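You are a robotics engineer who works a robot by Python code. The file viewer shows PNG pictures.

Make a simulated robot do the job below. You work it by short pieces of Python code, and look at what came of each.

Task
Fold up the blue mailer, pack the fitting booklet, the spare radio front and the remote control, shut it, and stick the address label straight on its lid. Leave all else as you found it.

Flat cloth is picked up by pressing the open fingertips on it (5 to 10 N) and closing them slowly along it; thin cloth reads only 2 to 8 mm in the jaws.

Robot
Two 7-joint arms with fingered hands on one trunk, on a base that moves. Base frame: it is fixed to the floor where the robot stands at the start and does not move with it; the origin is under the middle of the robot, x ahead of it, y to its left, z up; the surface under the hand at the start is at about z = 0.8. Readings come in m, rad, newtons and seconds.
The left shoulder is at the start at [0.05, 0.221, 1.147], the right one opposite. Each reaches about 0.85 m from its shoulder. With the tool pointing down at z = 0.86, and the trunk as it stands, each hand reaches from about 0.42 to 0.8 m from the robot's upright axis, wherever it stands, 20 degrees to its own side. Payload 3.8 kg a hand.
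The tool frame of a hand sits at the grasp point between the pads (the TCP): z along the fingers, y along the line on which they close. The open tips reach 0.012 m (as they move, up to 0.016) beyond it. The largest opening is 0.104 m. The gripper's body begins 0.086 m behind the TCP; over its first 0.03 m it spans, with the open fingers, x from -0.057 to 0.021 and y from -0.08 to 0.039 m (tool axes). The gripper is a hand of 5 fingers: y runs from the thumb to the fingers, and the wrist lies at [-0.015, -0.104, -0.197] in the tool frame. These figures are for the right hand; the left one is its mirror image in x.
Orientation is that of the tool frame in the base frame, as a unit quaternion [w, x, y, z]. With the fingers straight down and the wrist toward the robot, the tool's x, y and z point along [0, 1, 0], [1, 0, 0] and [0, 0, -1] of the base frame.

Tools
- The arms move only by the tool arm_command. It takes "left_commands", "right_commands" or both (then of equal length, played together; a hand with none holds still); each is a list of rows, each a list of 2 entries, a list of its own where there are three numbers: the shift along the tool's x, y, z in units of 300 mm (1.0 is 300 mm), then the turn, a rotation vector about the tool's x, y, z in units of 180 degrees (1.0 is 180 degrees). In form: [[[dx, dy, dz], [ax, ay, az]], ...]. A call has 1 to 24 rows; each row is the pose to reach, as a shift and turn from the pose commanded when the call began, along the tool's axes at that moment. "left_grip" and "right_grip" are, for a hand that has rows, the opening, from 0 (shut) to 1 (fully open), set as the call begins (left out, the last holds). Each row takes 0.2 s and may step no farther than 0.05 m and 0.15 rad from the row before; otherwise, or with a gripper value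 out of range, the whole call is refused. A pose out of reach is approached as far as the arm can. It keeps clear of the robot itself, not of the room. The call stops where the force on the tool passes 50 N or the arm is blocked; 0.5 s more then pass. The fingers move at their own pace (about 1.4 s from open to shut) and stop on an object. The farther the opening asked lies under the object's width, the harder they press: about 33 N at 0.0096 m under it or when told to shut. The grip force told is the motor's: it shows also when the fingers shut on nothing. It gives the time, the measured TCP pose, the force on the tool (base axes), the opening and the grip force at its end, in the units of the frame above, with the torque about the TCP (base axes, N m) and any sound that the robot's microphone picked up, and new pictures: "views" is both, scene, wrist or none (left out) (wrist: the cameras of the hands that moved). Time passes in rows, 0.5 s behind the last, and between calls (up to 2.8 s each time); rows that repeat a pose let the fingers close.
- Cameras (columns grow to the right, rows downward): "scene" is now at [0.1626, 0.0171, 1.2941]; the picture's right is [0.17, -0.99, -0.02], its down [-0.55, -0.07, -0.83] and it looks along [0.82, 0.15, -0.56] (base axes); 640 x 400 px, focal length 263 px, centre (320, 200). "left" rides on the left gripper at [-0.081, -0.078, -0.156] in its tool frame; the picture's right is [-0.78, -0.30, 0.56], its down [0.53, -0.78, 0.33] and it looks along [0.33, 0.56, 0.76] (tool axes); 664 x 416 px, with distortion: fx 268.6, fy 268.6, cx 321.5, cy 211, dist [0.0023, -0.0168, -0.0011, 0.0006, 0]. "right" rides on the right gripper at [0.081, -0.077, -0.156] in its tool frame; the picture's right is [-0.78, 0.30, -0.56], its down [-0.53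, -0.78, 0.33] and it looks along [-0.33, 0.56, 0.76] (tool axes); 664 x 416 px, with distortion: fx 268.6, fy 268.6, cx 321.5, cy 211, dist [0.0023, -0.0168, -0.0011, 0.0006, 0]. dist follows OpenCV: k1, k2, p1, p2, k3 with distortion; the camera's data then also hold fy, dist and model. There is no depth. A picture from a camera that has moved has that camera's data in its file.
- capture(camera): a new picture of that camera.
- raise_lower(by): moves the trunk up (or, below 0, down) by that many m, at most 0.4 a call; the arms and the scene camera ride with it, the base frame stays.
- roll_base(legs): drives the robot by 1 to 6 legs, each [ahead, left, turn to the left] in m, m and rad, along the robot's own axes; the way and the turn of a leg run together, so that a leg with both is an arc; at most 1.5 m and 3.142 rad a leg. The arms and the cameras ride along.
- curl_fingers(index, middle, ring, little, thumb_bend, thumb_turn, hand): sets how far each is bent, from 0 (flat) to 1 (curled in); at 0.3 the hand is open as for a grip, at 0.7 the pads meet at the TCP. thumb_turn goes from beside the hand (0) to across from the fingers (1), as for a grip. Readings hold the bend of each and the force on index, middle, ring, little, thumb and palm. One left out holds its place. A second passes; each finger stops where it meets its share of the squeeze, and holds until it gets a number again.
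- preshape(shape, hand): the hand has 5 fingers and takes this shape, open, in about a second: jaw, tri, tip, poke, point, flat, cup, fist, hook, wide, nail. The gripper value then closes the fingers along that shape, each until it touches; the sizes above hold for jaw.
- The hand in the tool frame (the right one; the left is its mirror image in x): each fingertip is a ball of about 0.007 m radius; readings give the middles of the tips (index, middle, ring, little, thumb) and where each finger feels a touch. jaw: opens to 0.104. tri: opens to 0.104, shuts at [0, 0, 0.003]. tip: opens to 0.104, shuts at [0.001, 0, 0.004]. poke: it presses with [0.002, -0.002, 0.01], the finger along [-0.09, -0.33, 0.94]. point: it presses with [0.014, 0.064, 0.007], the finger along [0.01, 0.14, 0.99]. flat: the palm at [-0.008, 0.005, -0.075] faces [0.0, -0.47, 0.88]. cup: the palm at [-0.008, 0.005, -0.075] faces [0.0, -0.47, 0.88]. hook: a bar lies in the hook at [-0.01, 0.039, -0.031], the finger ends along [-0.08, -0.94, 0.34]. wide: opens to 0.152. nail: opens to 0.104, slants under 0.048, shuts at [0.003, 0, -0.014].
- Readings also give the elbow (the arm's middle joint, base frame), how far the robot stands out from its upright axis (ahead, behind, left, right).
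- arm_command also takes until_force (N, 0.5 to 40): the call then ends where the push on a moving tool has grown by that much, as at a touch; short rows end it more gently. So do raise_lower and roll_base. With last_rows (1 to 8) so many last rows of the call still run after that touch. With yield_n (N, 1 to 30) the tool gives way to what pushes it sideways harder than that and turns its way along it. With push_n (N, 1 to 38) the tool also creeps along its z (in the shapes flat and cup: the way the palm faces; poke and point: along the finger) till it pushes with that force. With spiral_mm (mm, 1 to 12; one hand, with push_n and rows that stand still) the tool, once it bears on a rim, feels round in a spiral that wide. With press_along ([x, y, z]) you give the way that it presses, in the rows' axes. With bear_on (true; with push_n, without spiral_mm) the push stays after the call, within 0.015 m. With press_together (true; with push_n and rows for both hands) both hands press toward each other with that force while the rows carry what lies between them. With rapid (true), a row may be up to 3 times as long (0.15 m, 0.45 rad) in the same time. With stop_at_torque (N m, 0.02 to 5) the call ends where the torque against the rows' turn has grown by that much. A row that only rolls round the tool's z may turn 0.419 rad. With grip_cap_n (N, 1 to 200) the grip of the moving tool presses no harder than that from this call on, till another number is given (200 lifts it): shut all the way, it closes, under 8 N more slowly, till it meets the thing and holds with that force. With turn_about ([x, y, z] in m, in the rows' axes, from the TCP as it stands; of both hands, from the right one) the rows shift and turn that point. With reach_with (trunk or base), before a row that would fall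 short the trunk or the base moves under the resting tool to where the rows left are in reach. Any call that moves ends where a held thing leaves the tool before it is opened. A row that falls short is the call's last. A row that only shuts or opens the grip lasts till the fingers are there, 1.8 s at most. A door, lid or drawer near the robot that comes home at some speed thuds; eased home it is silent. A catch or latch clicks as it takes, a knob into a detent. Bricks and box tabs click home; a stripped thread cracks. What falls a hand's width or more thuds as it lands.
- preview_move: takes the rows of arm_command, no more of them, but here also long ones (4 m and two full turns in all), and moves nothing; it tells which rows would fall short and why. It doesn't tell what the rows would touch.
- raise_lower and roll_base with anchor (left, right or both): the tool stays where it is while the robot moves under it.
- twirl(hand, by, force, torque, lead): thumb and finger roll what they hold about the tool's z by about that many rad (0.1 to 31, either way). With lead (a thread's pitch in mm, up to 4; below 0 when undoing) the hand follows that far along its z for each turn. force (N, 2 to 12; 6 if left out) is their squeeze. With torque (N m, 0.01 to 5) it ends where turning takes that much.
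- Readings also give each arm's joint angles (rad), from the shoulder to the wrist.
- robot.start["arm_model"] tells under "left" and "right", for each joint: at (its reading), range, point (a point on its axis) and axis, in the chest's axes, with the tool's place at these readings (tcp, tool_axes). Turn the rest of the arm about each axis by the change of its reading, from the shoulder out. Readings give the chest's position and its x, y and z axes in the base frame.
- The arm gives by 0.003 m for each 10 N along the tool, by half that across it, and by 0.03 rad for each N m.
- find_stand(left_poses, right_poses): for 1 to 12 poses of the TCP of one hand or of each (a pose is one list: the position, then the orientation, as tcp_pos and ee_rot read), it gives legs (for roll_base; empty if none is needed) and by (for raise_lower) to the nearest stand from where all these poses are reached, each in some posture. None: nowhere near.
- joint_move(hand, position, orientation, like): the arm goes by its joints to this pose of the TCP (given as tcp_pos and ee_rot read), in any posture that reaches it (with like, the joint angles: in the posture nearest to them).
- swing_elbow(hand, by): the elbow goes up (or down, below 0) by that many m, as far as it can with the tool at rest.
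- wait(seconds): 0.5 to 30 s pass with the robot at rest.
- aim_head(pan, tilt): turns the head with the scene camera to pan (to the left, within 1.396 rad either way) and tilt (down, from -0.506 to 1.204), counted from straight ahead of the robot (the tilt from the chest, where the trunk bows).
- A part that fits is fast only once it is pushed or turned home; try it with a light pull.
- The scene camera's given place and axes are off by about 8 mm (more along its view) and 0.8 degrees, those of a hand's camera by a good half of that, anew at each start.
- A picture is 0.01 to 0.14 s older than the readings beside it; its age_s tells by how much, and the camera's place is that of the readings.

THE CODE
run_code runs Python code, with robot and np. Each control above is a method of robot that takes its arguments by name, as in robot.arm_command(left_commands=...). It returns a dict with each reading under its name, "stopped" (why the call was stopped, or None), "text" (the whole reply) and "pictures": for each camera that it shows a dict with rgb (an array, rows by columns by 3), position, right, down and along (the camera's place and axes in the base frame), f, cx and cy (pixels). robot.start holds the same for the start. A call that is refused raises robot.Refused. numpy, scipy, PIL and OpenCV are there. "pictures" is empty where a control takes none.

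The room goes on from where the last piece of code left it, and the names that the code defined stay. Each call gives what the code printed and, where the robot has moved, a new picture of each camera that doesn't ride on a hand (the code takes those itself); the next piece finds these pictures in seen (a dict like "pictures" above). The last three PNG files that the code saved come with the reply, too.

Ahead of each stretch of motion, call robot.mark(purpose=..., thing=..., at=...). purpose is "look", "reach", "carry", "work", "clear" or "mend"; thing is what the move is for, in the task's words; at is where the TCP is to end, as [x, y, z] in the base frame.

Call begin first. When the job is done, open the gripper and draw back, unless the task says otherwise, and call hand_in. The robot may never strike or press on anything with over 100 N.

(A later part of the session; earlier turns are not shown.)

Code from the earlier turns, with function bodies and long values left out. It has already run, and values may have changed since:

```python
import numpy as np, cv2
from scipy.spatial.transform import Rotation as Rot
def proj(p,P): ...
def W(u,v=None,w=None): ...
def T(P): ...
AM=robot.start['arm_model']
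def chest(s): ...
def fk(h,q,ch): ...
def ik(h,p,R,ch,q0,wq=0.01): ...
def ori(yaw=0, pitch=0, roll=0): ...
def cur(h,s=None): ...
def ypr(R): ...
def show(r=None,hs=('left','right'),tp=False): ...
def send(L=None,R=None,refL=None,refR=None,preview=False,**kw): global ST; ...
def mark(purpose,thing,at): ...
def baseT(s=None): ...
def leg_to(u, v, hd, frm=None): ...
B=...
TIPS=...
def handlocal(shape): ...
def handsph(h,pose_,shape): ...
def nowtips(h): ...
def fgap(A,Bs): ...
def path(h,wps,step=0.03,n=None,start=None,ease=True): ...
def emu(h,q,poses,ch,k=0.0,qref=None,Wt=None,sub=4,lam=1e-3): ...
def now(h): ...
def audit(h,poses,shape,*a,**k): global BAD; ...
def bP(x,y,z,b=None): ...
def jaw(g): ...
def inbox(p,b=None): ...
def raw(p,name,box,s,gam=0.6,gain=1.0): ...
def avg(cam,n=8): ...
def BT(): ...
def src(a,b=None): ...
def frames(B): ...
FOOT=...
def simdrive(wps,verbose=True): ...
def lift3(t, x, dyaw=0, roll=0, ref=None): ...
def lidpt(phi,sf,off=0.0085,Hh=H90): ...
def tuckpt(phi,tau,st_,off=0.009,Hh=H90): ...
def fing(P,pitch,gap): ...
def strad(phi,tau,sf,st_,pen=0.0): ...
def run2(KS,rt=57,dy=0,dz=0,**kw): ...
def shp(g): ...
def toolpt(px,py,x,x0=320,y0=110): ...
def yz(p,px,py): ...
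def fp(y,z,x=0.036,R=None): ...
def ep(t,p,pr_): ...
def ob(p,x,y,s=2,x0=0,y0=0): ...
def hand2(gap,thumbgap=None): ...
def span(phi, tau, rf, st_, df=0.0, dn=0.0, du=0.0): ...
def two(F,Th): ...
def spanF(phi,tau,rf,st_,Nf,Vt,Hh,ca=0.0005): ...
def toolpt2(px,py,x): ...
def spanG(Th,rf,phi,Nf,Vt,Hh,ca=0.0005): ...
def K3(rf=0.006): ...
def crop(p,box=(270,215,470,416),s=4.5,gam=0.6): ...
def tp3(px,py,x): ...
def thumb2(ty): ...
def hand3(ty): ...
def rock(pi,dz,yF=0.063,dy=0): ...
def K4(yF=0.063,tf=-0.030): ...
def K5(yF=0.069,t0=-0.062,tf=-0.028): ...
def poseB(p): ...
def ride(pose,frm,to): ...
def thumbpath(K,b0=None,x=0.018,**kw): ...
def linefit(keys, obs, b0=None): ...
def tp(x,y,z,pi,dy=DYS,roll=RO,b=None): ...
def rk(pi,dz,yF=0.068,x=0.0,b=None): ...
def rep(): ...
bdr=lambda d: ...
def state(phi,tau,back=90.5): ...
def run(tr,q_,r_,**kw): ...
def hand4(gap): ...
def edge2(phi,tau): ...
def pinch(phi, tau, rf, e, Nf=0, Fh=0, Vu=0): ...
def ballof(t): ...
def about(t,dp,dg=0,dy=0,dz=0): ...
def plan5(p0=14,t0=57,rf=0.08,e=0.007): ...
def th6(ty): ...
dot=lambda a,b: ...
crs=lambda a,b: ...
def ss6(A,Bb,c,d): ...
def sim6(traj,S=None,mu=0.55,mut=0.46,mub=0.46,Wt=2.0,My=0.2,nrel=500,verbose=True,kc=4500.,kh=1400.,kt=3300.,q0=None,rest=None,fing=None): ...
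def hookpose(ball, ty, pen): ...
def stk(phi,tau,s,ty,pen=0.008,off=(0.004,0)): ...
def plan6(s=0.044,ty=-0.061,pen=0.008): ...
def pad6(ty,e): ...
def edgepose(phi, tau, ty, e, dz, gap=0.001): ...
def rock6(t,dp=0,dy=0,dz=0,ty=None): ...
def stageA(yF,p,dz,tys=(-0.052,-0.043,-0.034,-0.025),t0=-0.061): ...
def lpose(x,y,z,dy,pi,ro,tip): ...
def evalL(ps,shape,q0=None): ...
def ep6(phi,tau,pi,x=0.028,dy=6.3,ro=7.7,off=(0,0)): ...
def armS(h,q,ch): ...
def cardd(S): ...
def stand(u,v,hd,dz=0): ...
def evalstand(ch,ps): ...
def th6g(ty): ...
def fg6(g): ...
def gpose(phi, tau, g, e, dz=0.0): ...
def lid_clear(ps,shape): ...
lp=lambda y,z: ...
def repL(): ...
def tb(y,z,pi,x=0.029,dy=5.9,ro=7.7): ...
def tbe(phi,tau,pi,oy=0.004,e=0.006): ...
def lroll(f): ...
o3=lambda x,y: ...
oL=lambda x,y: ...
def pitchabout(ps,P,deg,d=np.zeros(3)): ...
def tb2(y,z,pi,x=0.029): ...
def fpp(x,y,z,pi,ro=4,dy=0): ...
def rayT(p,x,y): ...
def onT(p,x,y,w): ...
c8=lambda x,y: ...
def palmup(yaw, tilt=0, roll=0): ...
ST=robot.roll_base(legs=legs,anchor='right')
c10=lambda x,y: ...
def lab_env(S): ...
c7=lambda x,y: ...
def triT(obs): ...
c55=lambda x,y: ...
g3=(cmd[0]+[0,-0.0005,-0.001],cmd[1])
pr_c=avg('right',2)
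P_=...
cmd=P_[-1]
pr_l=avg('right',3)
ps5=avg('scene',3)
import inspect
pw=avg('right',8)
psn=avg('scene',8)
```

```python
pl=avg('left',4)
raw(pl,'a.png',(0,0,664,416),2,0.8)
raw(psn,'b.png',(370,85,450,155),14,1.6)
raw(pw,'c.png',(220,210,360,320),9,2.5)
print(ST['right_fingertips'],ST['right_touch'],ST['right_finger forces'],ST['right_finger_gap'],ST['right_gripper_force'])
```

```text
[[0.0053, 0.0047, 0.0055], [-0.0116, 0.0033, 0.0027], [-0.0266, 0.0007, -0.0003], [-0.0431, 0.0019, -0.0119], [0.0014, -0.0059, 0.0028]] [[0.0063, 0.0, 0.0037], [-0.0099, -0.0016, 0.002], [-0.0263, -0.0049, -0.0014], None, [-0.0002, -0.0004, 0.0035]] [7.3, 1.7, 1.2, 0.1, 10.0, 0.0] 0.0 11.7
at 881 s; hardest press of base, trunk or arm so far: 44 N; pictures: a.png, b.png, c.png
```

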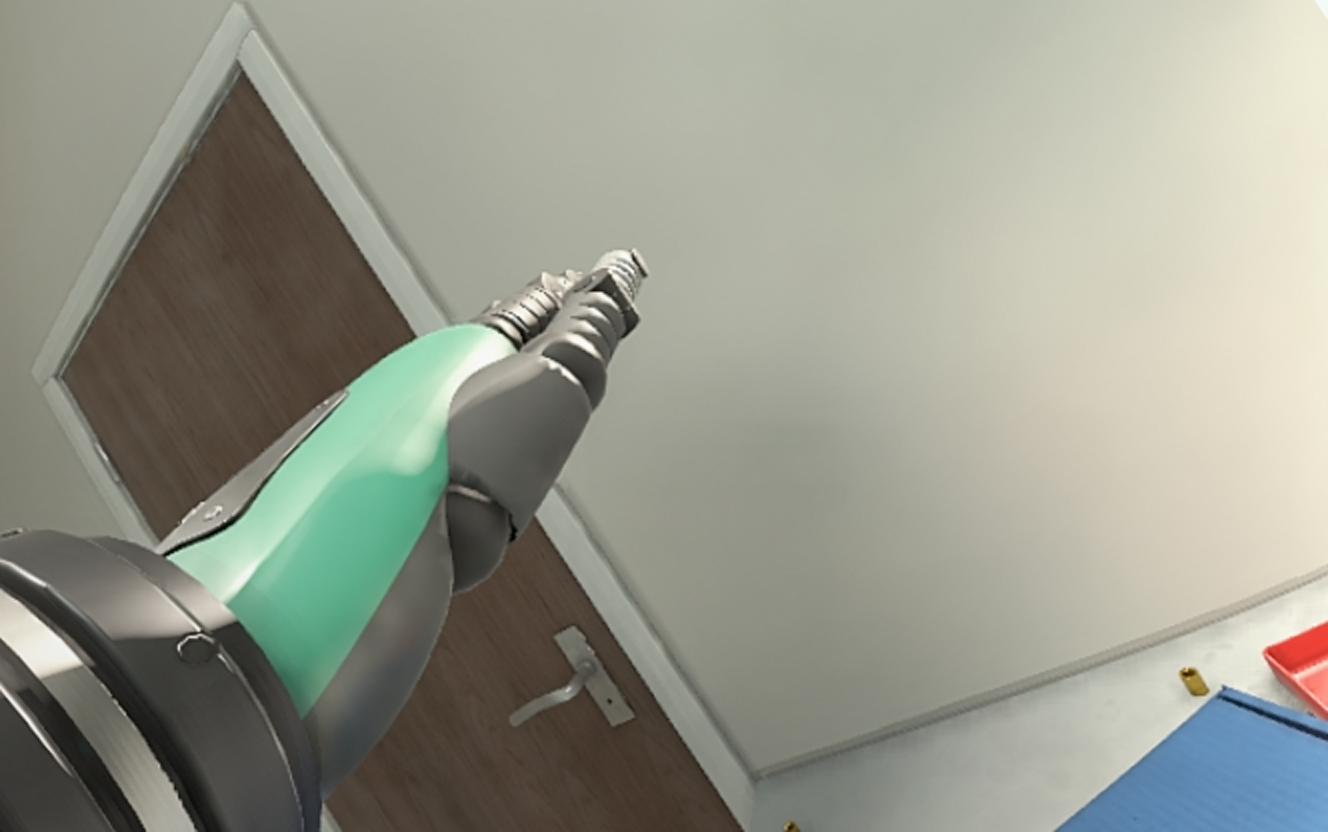

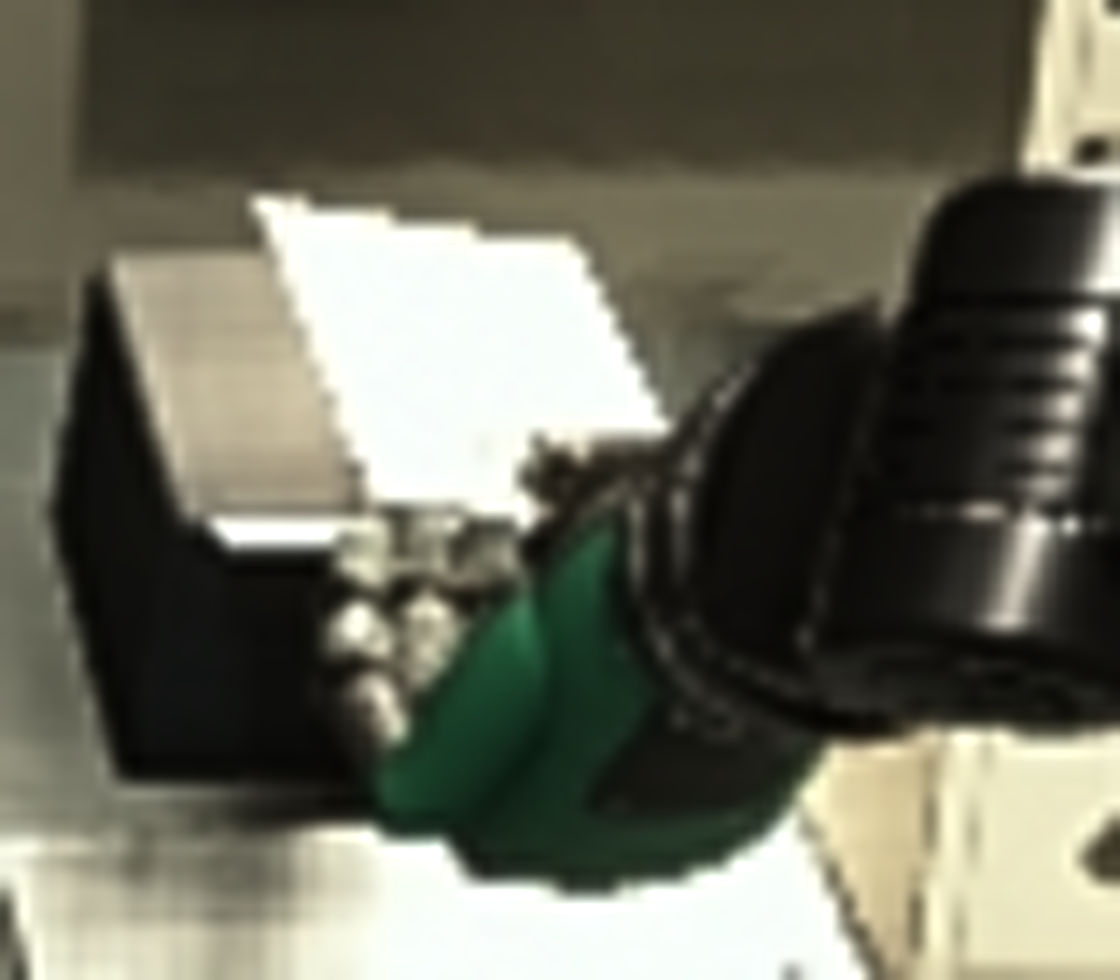

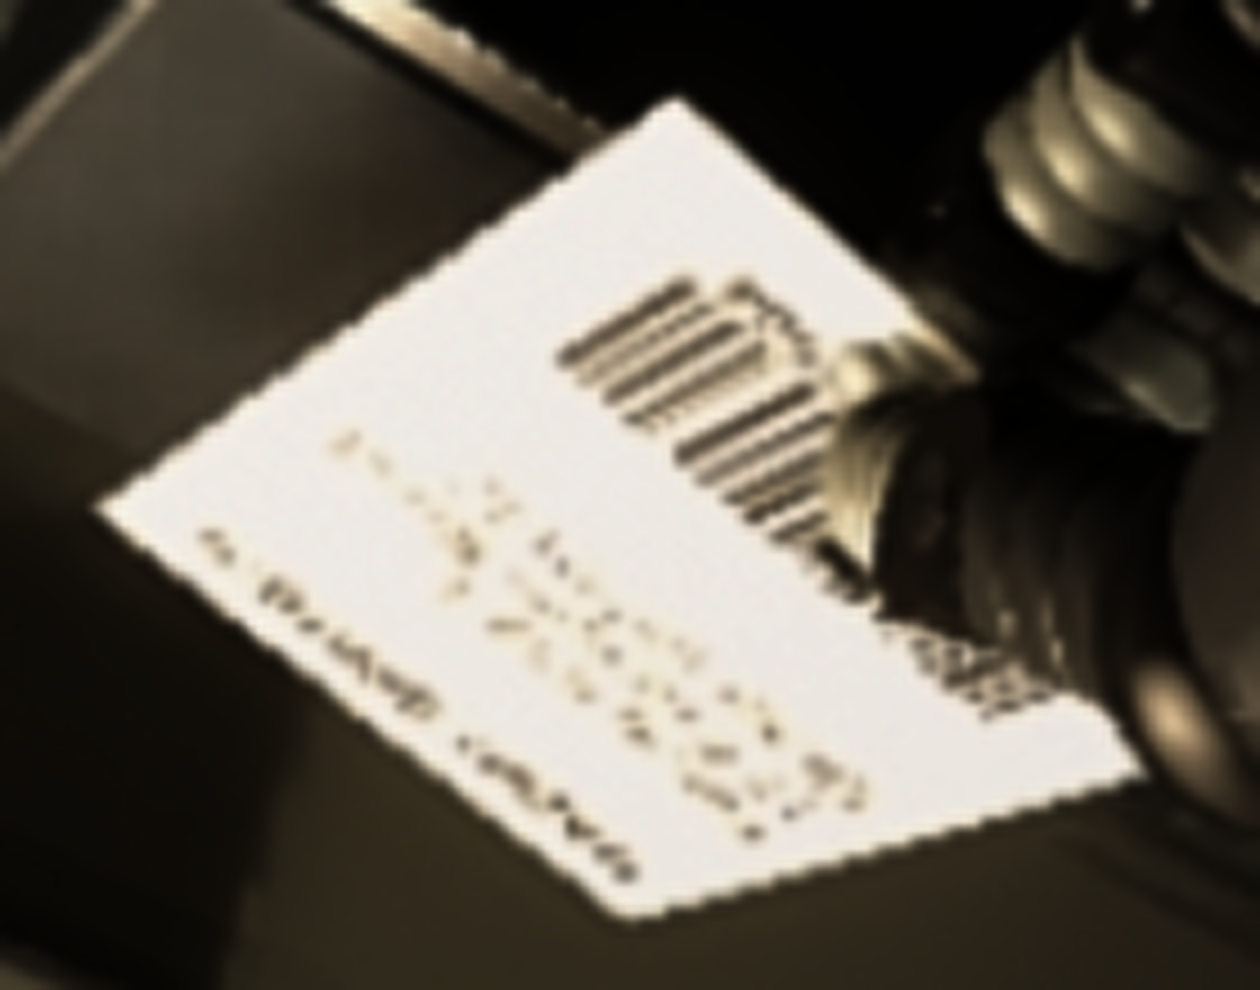

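```python
from scipy.optimize import least_squares
def px(x,y,b,s): return np.array([b[0]+(x+.5)/s-.5,b[1]+(y+.5)/s-.5])
pT,RT=cur('right')
def labpts(x,ab):
    R_=Rot.from_rotvec(x[3:6]).as_matrix()
    return np.array([x[:3]+R_@np.array([a*x[6]/2,0,b*x[7]]) for a,b in ab])
def toB(P): return np.array([W(q) for q in P])
def pj(p,x,ab,pose=None):
    a,b=pose or (pT,RT)
    return proj(p,toB(a+labpts(x,ab)@b.T))
def dl(q,A,B_): d=B_-A;d=d/np.linalg.norm(d);return d[0]*(q-A)[1]-d[1]*(q-A)[0]
wb=(220,210);sb=(370,85)
def res(x,ws=0.5):
    r=[]
    c=pj(pw,x,[(1,0),(1,1),(-1,1),(-1,0),(-1,0.15),(-1,0.05),(0.2,0),(0.4,0)])
    r+=list(c[0]-px(677,92,wb,9))+list(c[1]-px(92,508,wb,9))+list(c[2]-px(624,924,wb,9))
    r+=[dl(px(1140,777,wb,9),c[4],c[5]),dl(px(900,292,wb,9),c[6],c[7])]
    s=pj(psn,x,[(-1,1),(1,1),(-1,0),(1,0)])
    off=x[8:10]
    r+=list(ws*(s[0]+off-px(250,198,sb,14)))+list(ws*(s[1]+off-px(575,240,sb,14)))+[ws*dl(px(365,490,sb,14)-off,s[0],s[2]),ws*dl(px(668,425,sb,14)-off,s[1],s[3])]
    r+=list(off*0.4)
    n=Rot.from_rotvec(x[3:6]).as_matrix()[:,1]
    r+=[ (np.array([0.003,-0.0002,0.0036])-x[:3])@n/0.001]
    return np.array(r)
x0=np.array([0,0,-0.01,0,0,0,0.075,0.116,0,0])
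for ws in (0.5,1.0,0.01):
    o=least_squares(res,x0,args=(ws,),x_scale=[.01]*3+[.1]*3+[.01,.01,1,1]);x=o.x
    print(ws,x[:3].round(4),np.degrees(x[3:6]).round(1),x[6:].round(4),o.fun.round(1))
    print((pT+labpts(x,[(1,0),(1,1),(-1,1),(-1,0)])@RT.T).round(4))
```

```text
0.5 [-0.0033 -0.0002 -0.0059] [ 7.   1.  10.3] [ 0.076   0.1138  0.4919 -0.3636] [ 0.   0.  -0.1  0.   0.1 -0.   0.  -0.   0.1 -0.2 -0.1  0.2  0.1 -0.3  0.2 -0.1  0. ]
[[0.6227 0.0981 0.1172]
 [0.6254 0.2118 0.1132]
 [0.5507 0.214  0.1271]
 [0.548  0.1003 0.1311]]
1.0 [-0.0034 -0.0002 -0.006 ] [ 6.9  1.  10.1] [ 0.0763  0.1144  0.63   -0.3921] [-0.   0.  -0.2  0.1  0.2 -0.1 -0.  -0.1  0.1 -0.4 -0.1  0.4  0.2 -0.4  0.3 -0.2  0. ]
[[0.6228 0.098  0.1173]
 [0.6254 0.2123 0.1131]
 [0.5504 0.2145 0.1268]
 [0.5478 0.1002 0.1309]]
0.01 [-0.0033 -0.0002 -0.0059] [ 7.   1.  10.4] [ 0.0759  0.1138  0.0015 -0.0009] [ 0. -0. -0.  0.  0. -0. -0.  0. -0. -0. -0.  0. -0. -0.  0. -0.  0.]
[[0.6227 0.0982 0.1171]
 [0.6253 0.2119 0.1131]
 [0.5507 0.2141 0.1271]
 [0.5481 0.1004 0.1311]]
at 881 s; hardest press of base, trunk or arm so far: 44 N; pictures: none, as the robot has not moved
```

```python
o=least_squares(res,x0,args=(0.5,),x_scale=[.01]*3+[.1]*3+[.01,.01,1,1]);XL=o.x.copy()
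print(ST['left_shape'],ST['left_bend'],ST['left_fingertips'],ST['left_joint angles'],cur('left'),ypr(cur('left')[1]))
```

```text
fingers [0.02, 0.0, 0.0, 0.01, 0.7, 0.0] [[-0.0133, 0.0938, -0.0226], [0.0113, 0.1062, -0.02], [0.0335, 0.0969, -0.0235], [0.0547, 0.0749, -0.0357], [-0.0409, 0.0564, -0.0475]] [1.216, 1.272, -1.159, 2.222, -0.07, -0.899, 1.492] (array([ 0.03259283, -0.06605967,  0.4104    ]), array([[-0.99880439, -0.02465057, -0.04221548],
       [-0.04875996,  0.56421603,  0.82418611],
       [ 0.00350199,  0.82525913, -0.5647434 ]])) [92.8 55.6  0.2]
at 881 s; hardest press of base, trunk or arm so far: 44 N; pictures: none, as the robot has not moved
```

```python
print(TIPS.keys());print(TIPS)
for c,r_,n in handlocal(nowtips('right')): print(n,np.round(c,4),r_)
print(AM['left']['range'],AM['right']['range'])
```

```text
dict_keys(['jaw', 'shut', 'point', 'prong', 'sh0'])
{'jaw': [[0.006, 0.059, 0.003], [-0.011, 0.059, 0.004], [-0.028, 0.06, 0], [-0.043, 0.057, -0.019], [0, -0.06, 0.002]], 'shut': [[0.006, 0.0125, 0.004], [-0.011, 0.0125, 0.004], [-0.027, 0.0125, 0], [-0.042, 0.015, -0.012], [0, -0.0125, 0.003]], 'point': [[0.014, 0.064, 0], [-0.0095, -0.0087, -0.0544], [-0.0255, -0.0103, -0.0568], [-0.0371, -0.0102, -0.0628], [0.0194, 0.0332, -0.0273]], 'prong': [[0.011, 0.0959, -0.0236], [-0.0113, 0.1054, -0.019], [-0.0319, 0.0965, -0.0248], [-0.0539, 0.0784, -0.0382], [0.0038, -0.0108, 0.005]], 'sh0': [[0.006, 0.007500000000000001, 0.004], [-0.011, 0.007500000000000001, 0.004], [-0.027, 0.007500000000000001, 0.0], [-0.042, 0.009999999999999998, -0.012], [0.0, -0.0085, 0.003]]}
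f0 [ 0.0109  0.0301 -0.0636] 0.009
f0 [ 0.0098  0.0273 -0.0492] 0.009
f0 [ 0.0086  0.0244 -0.0348] 0.009
f0 [ 0.0076  0.0197 -0.0233] 0.008
f0 [ 0.0066  0.0149 -0.0117] 0.008
f0tip [ 0.006   0.0098 -0.0031] 0.007
f0tip [0.0053 0.0047 0.0055] 0.007
mcp [ 0.012  0.033 -0.078] 0.012
f1 [-0.0086  0.0304 -0.0656] 0.009
f1 [-0.0092  0.0277 -0.0511] 0.009
f1 [-0.0098  0.0251 -0.0367] 0.009
f1 [-0.0103  0.0199 -0.0253] 0.008
f1 [-0.0109  0.0148 -0.0139] 0.008
f1tip [-0.0112  0.009  -0.0056] 0.007
f1tip [-0.0116  0.0033  0.0027] 0.007
mcp [-0.008  0.033 -0.08 ] 0.012
f2 [-0.0269  0.0287 -0.0675] 0.009
f2 [-0.0269  0.0264 -0.053 ] 0.009
f2 [-0.0268  0.024  -0.0386] 0.009
f2 [-0.0267  0.0186 -0.0273] 0.008
f2 [-0.0267  0.0132 -0.0161] 0.008
f2tip [-0.0266  0.0069 -0.0082] 0.007
f2tip [-0.0266  0.0007 -0.0003] 0.007
mcp [-0.027  0.031 -0.082] 0.012
f3 [-0.0447  0.0231 -0.0762] 0.009
f3 [-0.0444  0.0192 -0.0643] 0.009
f3 [-0.044   0.0153 -0.0525] 0.009
f3 [-0.0438  0.012  -0.0424] 0.008
f3 [-0.0435  0.0086 -0.0323] 0.008
f3tip [-0.0433  0.0053 -0.0221] 0.007
f3tip [-0.0431  0.0019 -0.0119] 0.007
mcp [-0.045  0.027 -0.088] 0.012
thenar [ 0.    -0.04  -0.095] 0.018
thenar [ 0.0003 -0.0377 -0.0728] 0.018
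thenar [ 0.0006 -0.0353 -0.0506] 0.018
thumb [ 0.0008 -0.0308 -0.039 ] 0.011
thumb [ 0.0009 -0.0263 -0.0274] 0.011
thumb [ 0.0011 -0.0218 -0.0158] 0.011
thumbtip [ 0.0012 -0.0139 -0.0065] 0.0085
thumbtip [ 0.0014 -0.0059  0.0028] 0.0085
palm [ 0.004  0.015 -0.09 ] 0.017
palm [ 0.004 -0.008 -0.103] 0.017
palm [-0.018  0.015 -0.09 ] 0.017
palm [-0.018 -0.008 -0.103] 0.017
palm [-0.04   0.015 -0.09 ] 0.017
palm [-0.04  -0.008 -0.103] 0.017
cuff [-0.015 -0.07  -0.153] 0.038
cuff [-0.015 -0.04  -0.118] 0.033
cam [ 0.081 -0.082 -0.163] 0.028
cam [ 0.05  -0.085 -0.17 ] 0.015
wrist [-0.015 -0.104 -0.197] 0.05
[[-1.15192, 2.96706], [-0.40143, 2.56563], [-2.56563, 2.56563], [0.03491, 2.51327], [-2.86234, 2.86234], [-2.00713, 2.00713], [-3.00197, 3.00197]] [[-1.15192, 2.96706], [-0.40143, 2.56563], [-2.56563, 2.56563], [0.03491, 2.51327], [-2.86234, 2.86234], [-2.00713, 2.00713], [-3.00197, 3.00197]]
at 881 s; hardest press of base, trunk or arm so far: 44 N; pictures: none, as the robot has not moved
```

```python
raw(pw,'a.png',(290,140,450,280),8,0.6)
def ontoolx(p,xy,xx):
    o_,d=rayT(p,*xy);o_=RT.T@(o_-pT);d=RT.T@d;return o_+d*(xx-o_[0])/d[0]
for nm,xy in [('PIP',px(738,400,(200,130),5)),('DIP',px(620,517,(200,130),5)),('MCP',px(1000,160,(200,130),5))]:
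    print(nm,[ontoolx(pw,xy,xx).round(4) for xx in (0.012,0.016,0.02)])
Rl=Rot.from_rotvec(XL[3:6]).as_matrix();pl0=XL[:3];LW,LL=XL[6],XL[7]
def place(slope,yfar=0.058,zfar=0.070,xc=0.018,roll=0,dyaw=0):
    # label frame: x across, y down, z lengthwise ; far-edge middle at (xc,yfar,zfar) in box frame
    Rlab=palmup(B['yaw']+90+dyaw,slope,roll);Rt=Rlab@Rl.T
    far=bP(xc,yfar,zfar);return far-Rlab[:,2]*LL-Rt@pl0,Rt
for sl in (8,10,12,14,16,18,20,25):
    p_,R_=place(sl);print(sl,'tcp',inbox(p_).round(4),[ (n,inbox(p_+R_@np.array(c)).round(3)[1:].tolist()) for n,c in [('DIP',(0.006,0.028,-0.007)),('DIPr',(-0.027,0.025,-0.011)),('PIP',(0.008,0.055,-0.033)),('PIPr',(-0.027,0.053,-0.037))]])
```

```text
PIP [array([ 0.012 ,  0.0203, -0.0296]), array([ 0.016 ,  0.0146, -0.0365]), array([ 0.02  ,  0.0088, -0.0434])]
DIP [array([ 0.012 ,  0.0089, -0.0083]), array([ 0.016 ,  0.0038, -0.0164]), array([ 0.02  , -0.0013, -0.0245])]
MCP [array([ 0.012 ,  0.0378, -0.0701]), array([ 0.016 ,  0.0311, -0.0747]), array([ 0.02  ,  0.0244, -0.0794])]
8 tcp [ 0.0212 -0.0488  0.0847] [('DIP', [-0.062, 0.061]), ('DIPr', [-0.067, 0.059]), ('PIP', [-0.094, 0.042]), ('PIPr', [-0.099, 0.039])]
10 tcp [ 0.0212 -0.0482  0.0884] [('DIP', [-0.063, 0.065]), ('DIPr', [-0.067, 0.064]), ('PIP', [-0.095, 0.048]), ('PIPr', [-0.1, 0.045])]
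12 tcp [ 0.0212 -0.0475  0.0921] [('DIP', [-0.063, 0.069]), ('DIPr', [-0.068, 0.068]), ('PIP', [-0.096, 0.053]), ('PIPr', [-0.101, 0.05])]
14 tcp [ 0.0212 -0.0467  0.0958] [('DIP', [-0.063, 0.074]), ('DIPr', [-0.068, 0.072]), ('PIP', [-0.096, 0.058]), ('PIPr', [-0.102, 0.056])]
16 tcp [ 0.0212 -0.0457  0.0994] [('DIP', [-0.062, 0.078]), ('DIPr', [-0.067, 0.077]), ('PIP', [-0.097, 0.064]), ('PIPr', [-0.102, 0.061])]
18 tcp [ 0.0212 -0.0446  0.103 ] [('DIP', [-0.062, 0.082]), ('DIPr', [-0.067, 0.081]), ('PIP', [-0.097, 0.069]), ('PIPr', [-0.102, 0.067])]
20 tcp [ 0.0212 -0.0434  0.1066] [('DIP', [-0.062, 0.086]), ('DIPr', [-0.067, 0.085]), ('PIP', [-0.097, 0.075]), ('PIPr', [-0.102, 0.073])]
25 tcp [ 0.0212 -0.0398  0.1153] [('DIP', [-0.06, 0.097]), ('DIPr', [-0.065, 0.096]), ('PIP', [-0.096, 0.088]), ('PIPr', [-0.102, 0.087])]
at 881 s; hardest press of base, trunk or arm so far: 44 N; pictures: a.png
```

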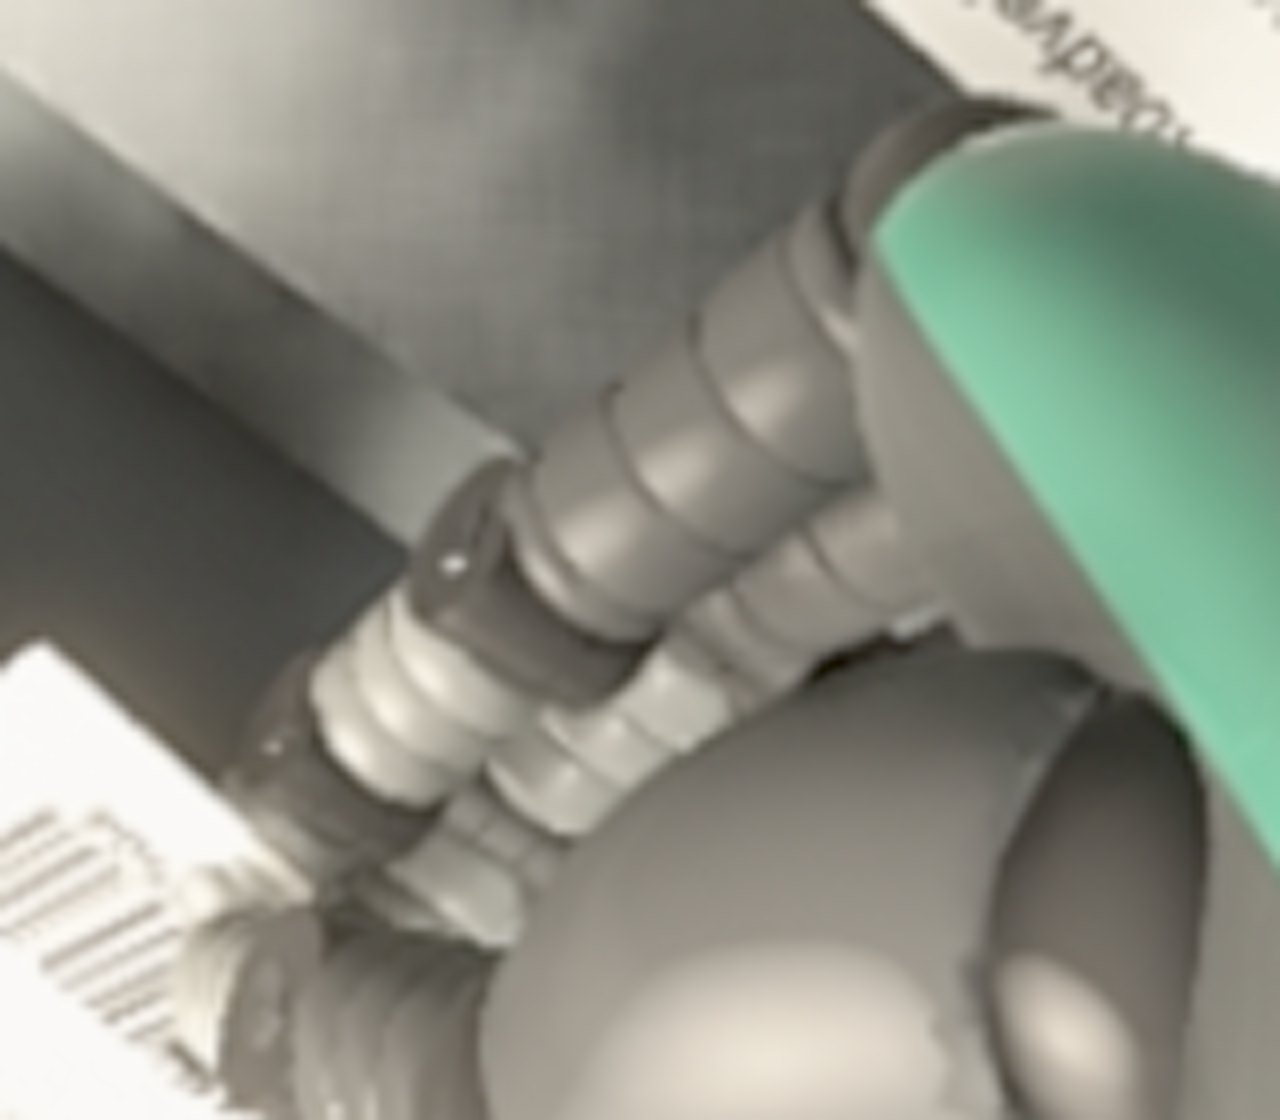

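```python
up=np.array([0,0,1.]);Rb=frames(B)['base'][:3,:3];bx,by,bz=Rb.T
pP,RP=place(13)
print(pP,inbox(pP))
p0,R0c=cur('right')
PR=path('right',[(np.array([0.42,0.075,0.155]),palmup(100,13,-4)),(pP+up*0.045+bx*0.05,RP),(pP+up*0.02,RP)],step=0.035)
print(len(PR))
SR,qR=audit('right',PR+[(pP,RP)],nowtips('right'))
print(lab_env(SR))
send(R=PR+[(pP,RP)],preview=True)
for yaw,pitch,roll in [(26,0,0),(20,0,10),(20,0,20),(35,0,10),(50,10,0),(60,20,0),(80,25,0),(10,0,15)]:
    RLp=ori(yaw,pitch,roll);pLp=bP(0.018,0.048,0.083)
    PL=path('left',[(np.array([0.07,0.06,0.27]),RLp),(pLp+up*0.05,RLp),(pLp,RLp)],step=0.04)
    print(yaw,pitch,roll,end=' ');audit('left',PL,jaw(0.4),other=SR)
```

```text
[0.15650583 0.03803063 0.09544783] [ 0.02124658 -0.04709687  0.09394783]
14
right err 0.000 {'lid': (0.007, 'f2', 14), 'card': (0.02, 'wrist', 13), 'front': (0.004, 'f1', 14), 'tuck': (0.007, 'f2', 14)} min|j6| 0.38 limit j2 0.18 q [ 1.51 -0.22 -2.22  0.69  1.45 -0.69 -2.44]
{'disp': (0.347, 'cam'), 'rcard': (0.456, 'cam'), 'low': (0.061, 'f2')}
every row is in reach
right fingertips at the last pose, as now bent (base frame): [[0.856, -0.046, 0.888], [0.84, -0.047, 0.888], [0.823, -0.049, 0.888], [0.808, -0.06, 0.889], [0.85, -0.044, 0.899]]
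26 0 0 left err 1.285 {'back': (0.006, 'f2tip', 17), 'lid': (0.002, 'f1tip', 17)} min|j6| 0.51 limit j1 0.00 q [-1.15 -0.4  -2.57  0.03 -2.86 -2.01  3.  ]
20 0 10 left err 1.084 {'card': (-0.016, 'wrist', 14), 'back': (0.011, 'f2tip', 17), 'lid': (0.002, 'f0tip', 17)} min|j6| 0.27 limit j1 0.00 q [-0.13  2.57 -0.45  1.26  2.58 -0.27 -1.3 ]
20 0 20 left err 1.285 {'back': (0.014, 'f1tip', 16), 'lid': (0.001, 'f0tip', 16)} min|j6| 0.46 limit j1 0.00 q [-1.15 -0.4  -2.57  0.03 -2.86 -2.01  3.  ]
35 0 10 left err 1.285 {'other': (0.042, 'cam', 'cuff', 15), 'back': (0.008, 'f1tip', 15), 'lid': (0.002, 'f0tip', 15)} min|j6| 0.58 limit j1 0.00 q [-1.15 -0.4  -2.57  0.03 -2.86 -2.01  3.  ]
50 10 0 left err 1.285 {'other': (0.044, 'cam', 'cuff', 13), 'back': (0.008, 'f1tip', 13), 'lid': (-0.003, 'thumbtip', 13)} min|j6| 0.54 limit j1 0.00 q [-1.15 -0.4  -2.57  0.03 -2.86 -2.01  3.  ]
60 20 0 left err 0.195 {'card': (-0.014, 'fore', 11), 'other': (0.02, 'cam', 'cuff', 12), 'back': (0.012, 'f1tip', 12), 'lid': (-0.007, 'thumbtip', 12)} min|j6| 0.42 limit j4 0.29 q [ 1.54  0.71 -1.57  1.31  1.53 -0.42  0.05]
80 25 0 left err 0.000 {'card': (-0.018, 'fore', 9), 'other': (-0.02, 'cam', 'cuff', 10), 'back': (0.014, 'f1tip', 10), 'lid': (-0.009, 'thumbtip', 10)} min|j6| 0.19 limit j4 0.37 q [ 1.23  0.3  -1.51  0.65  0.76 -0.19  0.68]
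10 0 15 left err 0.596 {'card': (-0.029, 'fore', 17), 'other': (-0.005, 'wrist', 'wrist', 17), 'back': (0.011, 'thumbtip', 17), 'lid': (0.002, 'f0tip', 17)} min|j6| 0.21 limit j1 0.00 q [ 1.46  0.51 -2.03  1.17  2.26 -0.44 -1.68]
at 881 s; hardest press of base, trunk or arm so far: 44 N; pictures: scene
```

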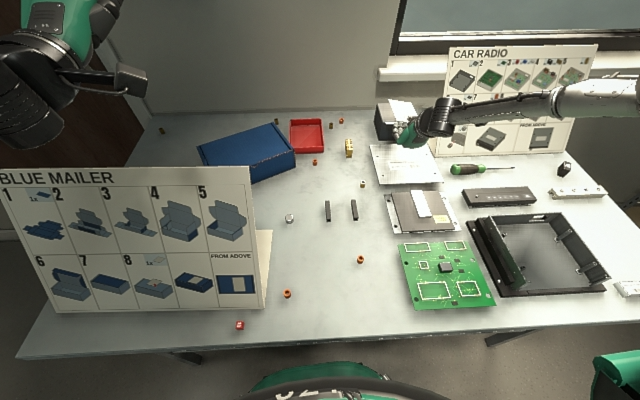

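```python
ch=chest(ST);qL=np.array(ST['left_joint angles']);TL=nowtips('left');tipL=np.array(ST['left_fingertips'])
_,_,pts,_=fk('left',qL,ch);print([T(p).round(3).tolist() for p in pts],ST['stands out'],ST['trunk travel left (down, up)'])
out=[]
pin=bP(0.018,0.047,0.080)
for yaw in (45,55,65,75,85):
  for pitch in (-10,0,10,20,30):
    for roll in (-15,0,15):
        R_=ori(yaw,0,0)@Rot.from_euler('x',pitch,degrees=True).as_matrix()@Rot.from_euler('y',roll,degrees=True).as_matrix()
        p_=pin-R_@tipL[1]
        q,e1,e2=ik('left',W(p_),BT()@R_,ch,qL)
        if e1>0.002: continue
        S=armS('left',q,ch)+handsph('left',(p_,R_),TL)
        low=min((inbox(c)[2]-r_,n) for c,r_,n in S if n not in('f0tip','f1tip','f2tip'))
        out.append((yaw,pitch,roll,ypr(R_).tolist(),cardd(S),fgap(S,SR),(round(low[0],3),low[1]),q.round(2).tolist()))
for o_ in out:
    if o_[4][0]>0.0 and o_[5][0]>0.01: print(o_)
print(len(out))
```

```text
[[0.148, -0.61, 0.442], [0.079, -0.615, 0.442], [-0.006, -0.597, 0.432], [-0.198, -0.526, 0.409], [-0.139, -0.435, 0.415], [0.029, -0.289, 0.435], [0.026, -0.234, 0.437]] [0.725, 0.361, 0.563, 0.456] [-0.315, 0.141]
(45, 20, 15, [39.8, -20.6, 14.1], (0.032, 'fore'), (0.018, 'thumbtip', 'thumbtip'), (np.float64(0.092), 'f0'), [1.29, 0.12, -0.78, 0.34, 0.82, -1.11, -0.87])
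(55, 10, 0, [55.0, -10.0, 0.0], (0.005, 'fore'), (0.016, 'thumbtip', 'thumbtip'), (np.float64(0.091), 'f1'), [1.18, 0.23, -0.72, 0.5, 1.01, -1.11, -0.65])
(65, 10, -15, [67.7, -10.3, -14.8], (0.009, 'fore'), (0.023, 'thumbtip', 'thumb'), (np.float64(0.082), 'f3tip'), [1.22, 0.16, -0.52, 0.33, 1.0, -1.15, -0.52])
(65, 20, 0, [65.0, -20.0, 0.0], (0.044, 'fore'), (0.011, 'cam', 'wrist'), (np.float64(0.094), 'f1'), [1.34, 0.04, -0.64, 0.21, 0.76, -1.18, -0.46])
(85, 20, -15, [90.2, -20.6, -14.1], (0.019, 'fore'), (0.028, 'cam', 'wrist'), (np.float64(0.087), 'f3tip'), [1.21, 0.16, -0.73, 0.51, 0.93, -1.23, 0.11])
45
at 881 s; hardest press of base, trunk or arm so far: 44 N; pictures: none, as the robot has not moved
```

```python
import linecache
keys=[k for k in linecache.cache if 'code' in k]
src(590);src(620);print(FOOT.round(3));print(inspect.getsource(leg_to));print(baseT())
simdrive([(0.25,-0.57,94)])
```

```text
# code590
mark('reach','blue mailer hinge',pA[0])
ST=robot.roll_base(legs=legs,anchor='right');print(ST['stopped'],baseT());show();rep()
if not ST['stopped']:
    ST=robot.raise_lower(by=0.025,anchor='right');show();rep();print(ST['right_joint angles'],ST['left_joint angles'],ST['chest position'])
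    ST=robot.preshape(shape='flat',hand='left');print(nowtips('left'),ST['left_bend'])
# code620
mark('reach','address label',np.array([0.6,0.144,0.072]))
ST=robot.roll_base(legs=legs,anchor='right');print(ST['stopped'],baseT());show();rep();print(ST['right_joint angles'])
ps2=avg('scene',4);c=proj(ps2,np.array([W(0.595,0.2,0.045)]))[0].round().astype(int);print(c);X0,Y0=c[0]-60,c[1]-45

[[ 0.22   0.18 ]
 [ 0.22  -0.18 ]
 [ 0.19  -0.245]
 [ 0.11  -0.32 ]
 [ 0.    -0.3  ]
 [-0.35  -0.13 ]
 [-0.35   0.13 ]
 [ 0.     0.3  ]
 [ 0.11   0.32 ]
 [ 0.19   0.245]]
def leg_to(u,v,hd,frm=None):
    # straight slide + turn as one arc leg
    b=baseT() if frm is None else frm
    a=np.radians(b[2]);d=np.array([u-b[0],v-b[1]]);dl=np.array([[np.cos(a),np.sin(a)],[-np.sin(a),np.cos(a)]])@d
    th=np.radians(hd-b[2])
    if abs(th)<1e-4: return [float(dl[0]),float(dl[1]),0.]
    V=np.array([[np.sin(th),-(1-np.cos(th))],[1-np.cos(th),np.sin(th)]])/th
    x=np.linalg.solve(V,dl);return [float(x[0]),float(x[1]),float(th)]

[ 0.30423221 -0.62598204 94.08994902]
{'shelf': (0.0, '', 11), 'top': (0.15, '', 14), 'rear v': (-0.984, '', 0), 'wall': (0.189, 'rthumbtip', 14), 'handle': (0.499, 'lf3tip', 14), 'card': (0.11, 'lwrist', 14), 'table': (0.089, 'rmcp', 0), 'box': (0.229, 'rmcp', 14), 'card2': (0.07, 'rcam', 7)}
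at 881 s; hardest press of base, trunk or arm so far: 44 N; pictures: none, as the robot has not moved
```

```python
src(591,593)
out=[]
def lpose(yaw,pitch,roll,pin,tip=None):
    R_=ori(yaw,0,0)@Rot.from_euler('x',-pitch,degrees=True).as_matrix()@Rot.from_euler('y',roll,degrees=True).as_matrix()
    return pin-R_@(tipL[1] if tip is None else tip),R_
pin=bP(0.010,0.047,0.080)
for yaw in (45,52,60,68,76,84):
  for pitch in (-5,-10,-15,-20):
    for roll in (-15,-7,0,7,15):
        p_,R_=lpose(yaw,pitch,roll,pin)
        q,e1,e2=ik('left',W(p_),BT()@R_,ch,np.array([1.4,0.4,-1.4,0.6,1.4,-0.9,-0.3]))
        if e1>0.001: continue
        S=armS('left',q,ch)+handsph('left',(p_,R_),TL)
        tp_=[inbox(p_+R_@t).round(3).tolist() for t in tipL[[0,2,3]]]
        out.append((yaw,pitch,roll,cardd(S),fgap(S,SR),q.round(2).tolist(),tp_))
for o_ in out:
    if o_[3][0]>0.018 and o_[4][0]>0.015: print(o_)
```

```text
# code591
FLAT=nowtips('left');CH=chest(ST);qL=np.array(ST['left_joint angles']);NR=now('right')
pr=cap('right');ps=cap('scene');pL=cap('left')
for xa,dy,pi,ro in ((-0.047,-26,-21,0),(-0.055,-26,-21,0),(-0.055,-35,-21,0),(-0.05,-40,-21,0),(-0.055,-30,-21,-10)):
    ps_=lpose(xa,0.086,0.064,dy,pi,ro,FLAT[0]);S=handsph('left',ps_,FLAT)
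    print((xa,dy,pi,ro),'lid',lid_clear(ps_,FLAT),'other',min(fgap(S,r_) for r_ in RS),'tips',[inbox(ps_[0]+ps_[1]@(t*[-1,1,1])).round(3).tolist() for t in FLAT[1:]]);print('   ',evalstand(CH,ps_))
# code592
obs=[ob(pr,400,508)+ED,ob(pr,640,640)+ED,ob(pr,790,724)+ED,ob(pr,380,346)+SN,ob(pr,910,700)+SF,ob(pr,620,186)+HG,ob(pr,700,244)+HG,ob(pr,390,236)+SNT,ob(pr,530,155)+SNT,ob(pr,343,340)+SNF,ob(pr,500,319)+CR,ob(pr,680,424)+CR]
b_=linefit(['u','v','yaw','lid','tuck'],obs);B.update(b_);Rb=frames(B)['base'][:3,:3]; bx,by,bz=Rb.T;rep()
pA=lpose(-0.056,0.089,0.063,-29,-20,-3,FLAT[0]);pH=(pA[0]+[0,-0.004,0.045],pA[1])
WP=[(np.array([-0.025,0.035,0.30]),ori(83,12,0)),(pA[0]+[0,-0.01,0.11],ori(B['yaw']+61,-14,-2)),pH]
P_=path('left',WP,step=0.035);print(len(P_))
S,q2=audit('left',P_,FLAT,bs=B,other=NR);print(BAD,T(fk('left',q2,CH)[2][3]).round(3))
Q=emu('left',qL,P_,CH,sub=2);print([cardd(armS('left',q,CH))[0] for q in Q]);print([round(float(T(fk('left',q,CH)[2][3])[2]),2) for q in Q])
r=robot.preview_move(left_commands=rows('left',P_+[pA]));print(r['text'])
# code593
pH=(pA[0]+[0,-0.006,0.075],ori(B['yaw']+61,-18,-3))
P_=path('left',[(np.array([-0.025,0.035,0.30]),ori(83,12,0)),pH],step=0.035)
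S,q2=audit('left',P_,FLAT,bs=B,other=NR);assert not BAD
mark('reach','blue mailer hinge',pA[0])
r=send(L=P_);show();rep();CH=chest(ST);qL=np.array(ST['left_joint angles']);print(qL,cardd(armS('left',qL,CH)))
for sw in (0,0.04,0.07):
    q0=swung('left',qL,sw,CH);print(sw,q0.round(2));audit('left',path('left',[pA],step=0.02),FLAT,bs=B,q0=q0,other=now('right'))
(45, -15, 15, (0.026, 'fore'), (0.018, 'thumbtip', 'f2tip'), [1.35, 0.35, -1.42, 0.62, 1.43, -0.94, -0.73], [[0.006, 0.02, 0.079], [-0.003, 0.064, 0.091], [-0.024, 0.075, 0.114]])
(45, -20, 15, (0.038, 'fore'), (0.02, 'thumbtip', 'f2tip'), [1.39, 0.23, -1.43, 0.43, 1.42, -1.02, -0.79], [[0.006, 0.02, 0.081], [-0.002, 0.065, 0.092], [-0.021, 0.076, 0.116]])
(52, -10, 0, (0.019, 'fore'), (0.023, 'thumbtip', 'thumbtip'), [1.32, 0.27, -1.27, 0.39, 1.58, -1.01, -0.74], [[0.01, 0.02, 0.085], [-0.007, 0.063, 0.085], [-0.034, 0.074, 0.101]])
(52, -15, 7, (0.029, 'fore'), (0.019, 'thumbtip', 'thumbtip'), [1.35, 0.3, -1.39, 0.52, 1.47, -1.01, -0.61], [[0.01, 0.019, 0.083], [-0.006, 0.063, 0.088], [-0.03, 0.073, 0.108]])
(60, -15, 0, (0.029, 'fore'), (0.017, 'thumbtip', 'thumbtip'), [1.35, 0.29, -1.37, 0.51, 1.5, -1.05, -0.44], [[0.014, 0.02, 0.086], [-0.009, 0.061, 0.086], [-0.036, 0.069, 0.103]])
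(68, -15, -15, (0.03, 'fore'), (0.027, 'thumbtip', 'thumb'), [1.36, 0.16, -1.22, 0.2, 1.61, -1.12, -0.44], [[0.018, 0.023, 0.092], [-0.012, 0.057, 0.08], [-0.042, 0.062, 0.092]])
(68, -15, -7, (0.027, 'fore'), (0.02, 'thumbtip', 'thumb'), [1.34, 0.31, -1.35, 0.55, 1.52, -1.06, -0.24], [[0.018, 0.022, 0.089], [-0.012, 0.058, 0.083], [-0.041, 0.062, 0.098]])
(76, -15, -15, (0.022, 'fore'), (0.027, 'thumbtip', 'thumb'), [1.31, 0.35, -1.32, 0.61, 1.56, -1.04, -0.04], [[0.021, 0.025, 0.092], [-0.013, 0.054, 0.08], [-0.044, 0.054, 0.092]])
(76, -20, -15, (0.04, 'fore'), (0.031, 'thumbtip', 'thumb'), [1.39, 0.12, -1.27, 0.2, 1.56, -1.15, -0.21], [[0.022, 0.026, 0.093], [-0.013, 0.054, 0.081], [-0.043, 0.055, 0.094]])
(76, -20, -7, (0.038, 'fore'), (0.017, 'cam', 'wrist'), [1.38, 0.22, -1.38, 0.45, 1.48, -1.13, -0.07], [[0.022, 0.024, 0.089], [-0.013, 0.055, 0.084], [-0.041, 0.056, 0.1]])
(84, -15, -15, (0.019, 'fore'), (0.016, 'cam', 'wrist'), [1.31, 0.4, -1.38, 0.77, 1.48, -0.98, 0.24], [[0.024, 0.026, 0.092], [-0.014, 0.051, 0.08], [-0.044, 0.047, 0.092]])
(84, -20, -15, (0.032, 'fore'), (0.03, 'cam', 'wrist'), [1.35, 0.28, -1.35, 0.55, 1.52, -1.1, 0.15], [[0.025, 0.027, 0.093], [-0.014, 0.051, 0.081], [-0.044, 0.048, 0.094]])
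at 881 s; hardest press of base, trunk or arm so far: 44 N; pictures: none, as the robot has not moved
```

```python
pinP=lpose(80,-16,-14,bP(0.024,0.047,0.080))
hovL=(pinP[0]+[-0.012,-0.004,0.06],pinP[1])
n=15
PL=path('left',[(np.array([0.045,0.03,0.29]),ori(85,10,-5)),hovL],n=n);print(len(PL))
PR=path('right',[(np.array([0.42,0.075,0.155]),palmup(100,13,-4)),(pP+up*0.042+bx*0.06,RP),(pP+up*0.02,RP)],n=len(PL));print(len(PR))
QR=emu('right',np.array(ST['right_joint angles']),PR+[(pP,RP)],ch,sub=2)
def labsph(ps):
    return [(ps[0]+ps[1]@q,0.002,'label') for q in labpts(XL,[(a,b) for a in (-1,0,1) for b in (0,0.33,0.66,1)])]
OS={i:armS('right',q,ch)+handsph('right',ps,nowtips('right'))+labsph(ps) for i,(q,ps) in enumerate(zip(QR,PR+[(pP,RP)]))}
SL,q2=audit('left',PL+[pinP],TL,other=OS,skip=('f1tip','f2tip'))
Q=emu('left',qL,PL+[pinP],ch,sub=2)
print([cardd(armS('left',q,ch))[0] for q in Q]);print([T(fk('left',q,ch)[2][3]).round(2).tolist() for q in Q][::3])
print([fgap(armS('left',q,ch)+handsph('left',ps,TL),OS[i]) for i,(q,ps) in enumerate(zip(Q,PL+[pinP]))][-5:])
print([round(min(s[0][2] for s in labsph(ps)),3) for ps in PR])
print([lab_env(OS[i]) for i in (0,2,4)])
audit('right',PR,nowtips('right'))
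r=send(L=PL+[pinP],R=PR+[(pP,RP)],preview=True)
```

```text
15
15
left err 0.000 {'card': (0.024, 'fore', 15), 'other': (0.007, 'f1tip', 'label', 15)} min|j6| 0.82 limit j4 0.34 q [ 1.32  0.3  -1.33  0.6   1.49 -1.04  0.08]
[0.109, 0.111, 0.116, 0.121, 0.127, 0.133, 0.14, 0.143, 0.138, 0.129, 0.118, 0.105, 0.091, 0.074, 0.063, 0.024]
[[-0.2, -0.52, 0.41], [-0.18, -0.47, 0.42], [-0.15, -0.43, 0.42], [-0.12, -0.4, 0.42], [-0.07, -0.36, 0.4], [0.0, -0.34, 0.36]]
[(0.11, 'cam', 'wrist'), (0.077, 'cam', 'wrist'), (0.049, 'cam', 'wrist'), (0.036, 'cam', 'wrist'), (0.007, 'f1tip', 'label')]
[np.float64(0.118), np.float64(0.126), np.float64(0.133), np.float64(0.137), np.float64(0.14), np.float64(0.14), np.float64(0.139), np.float64(0.136), np.float64(0.132), np.float64(0.128), np.float64(0.123), np.float64(0.117), np.float64(0.111), np.float64(0.099), np.float64(0.092)]
[{'disp': (0.043, 'label'), 'rcard': (0.093, 'label'), 'low': (0.085, 'mcp')}, {'disp': (0.058, 'label'), 'rcard': (0.158, 'label'), 'low': (0.103, 'mcp')}, {'disp': (0.093, 'label'), 'rcard': (0.223, 'label'), 'low': (0.114, 'mcp')}]
right err 0.000 {'card': (0.02, 'wrist', 14)} min|j6| 0.38 limit j3 0.18 q [ 1.57 -0.2  -2.21  0.76  1.46 -0.71 -2.42]
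every row is in reach
left fingertips at the last pose, as now bent (base frame): [[0.87, 0.021, 0.892], [0.859, 0.043, 0.882], [0.836, 0.051, 0.883], [0.805, 0.052, 0.895], [0.867, -0.014, 0.933]]
right fingertips at the last pose, as now bent (base frame): [[0.856, -0.046, 0.888], [0.84, -0.047, 0.888], [0.823, -0.049, 0.888], [0.808, -0.06, 0.889], [0.85, -0.044, 0.899]]
at 881 s; hardest press of base, trunk or arm so far: 44 N; pictures: scene
```

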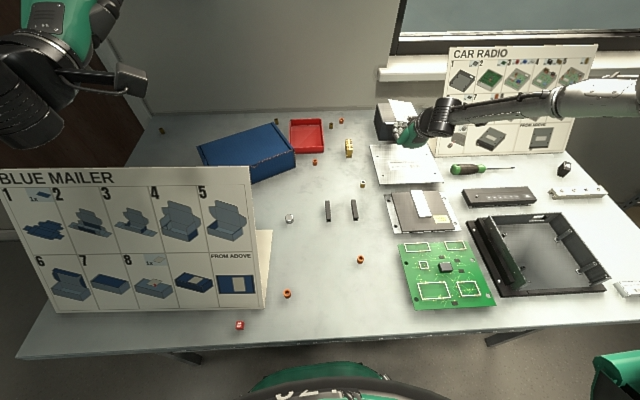

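```python
mark('carry','address label',pP+up*0.02)
r=send(L=PL,R=PR);show();rep();cmdR=PR[-1];cmdL=PL[-1]
print(ST['left_joint angles'],ST['right_joint angles'])
NL,NR=now('left'),now('right');print(cardd(NL),cardd(NR),fgap(NL,NR))
pw2=avg('right',4);pl2=avg('left',4)
raw(pw2,'a.png',(0,0,664,416),2,0.8);raw(pl2,'b.png',(0,0,664,416),2,0.8)
```

```text
t 884.3 stopped: None []
  left [0.1042 0.0115 0.1539] [ 84.  -16.5 -13.6] F [-0.6 -0.1 -0.1] gap 0.0381 ff [0.0, 0.0, 0.0, 0.0, 0.0, 0.0] elb [-0.03 -0.35  0.38] []
  right [0.1571 0.0365 0.1151] [-59.8 -69.7   9.5] F [ 0.1  0.1 -0.2] gap 0.0 ff [7.4, 1.7, 1.2, 0.1, 10.2, 0.1] elb [ 0.44 -0.31  0.37] [('right_touch', [[0.0058, -0.0007, 0.0036], [-0.0114, -0.0022, 0.0027], [-0.0272, -0.0039, -0.0004], None, [0.0001, -0.0018, 0.0028]])]
  tips [[0.0102, -0.0481, 0.1077], [-0.0049, -0.0499, 0.1083], [0.0195, -0.0429, 0.1187]] thumb tool [-0.0003 -0.007   0.0038] touch [[0.0266, -0.0447, 0.114], [0.0095, -0.0463, 0.1128], [-0.0064, -0.0497, 0.1128], [0.0208, -0.0455, 0.1143]] Fbox [ 0.1  0.  -0.2]
[1.381, 0.405, -1.3, 0.773, 1.464, -1.138, 0.171] [1.412, -0.12, -1.833, 0.768, 1.087, -0.852, -2.478]
(0.062, 'fore') (0.019, 'wrist') (0.038, 'cam', 'wrist')
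at 884 s; hardest press of base, trunk or arm so far: 44 N; pictures: scene, a.png, b.png
```

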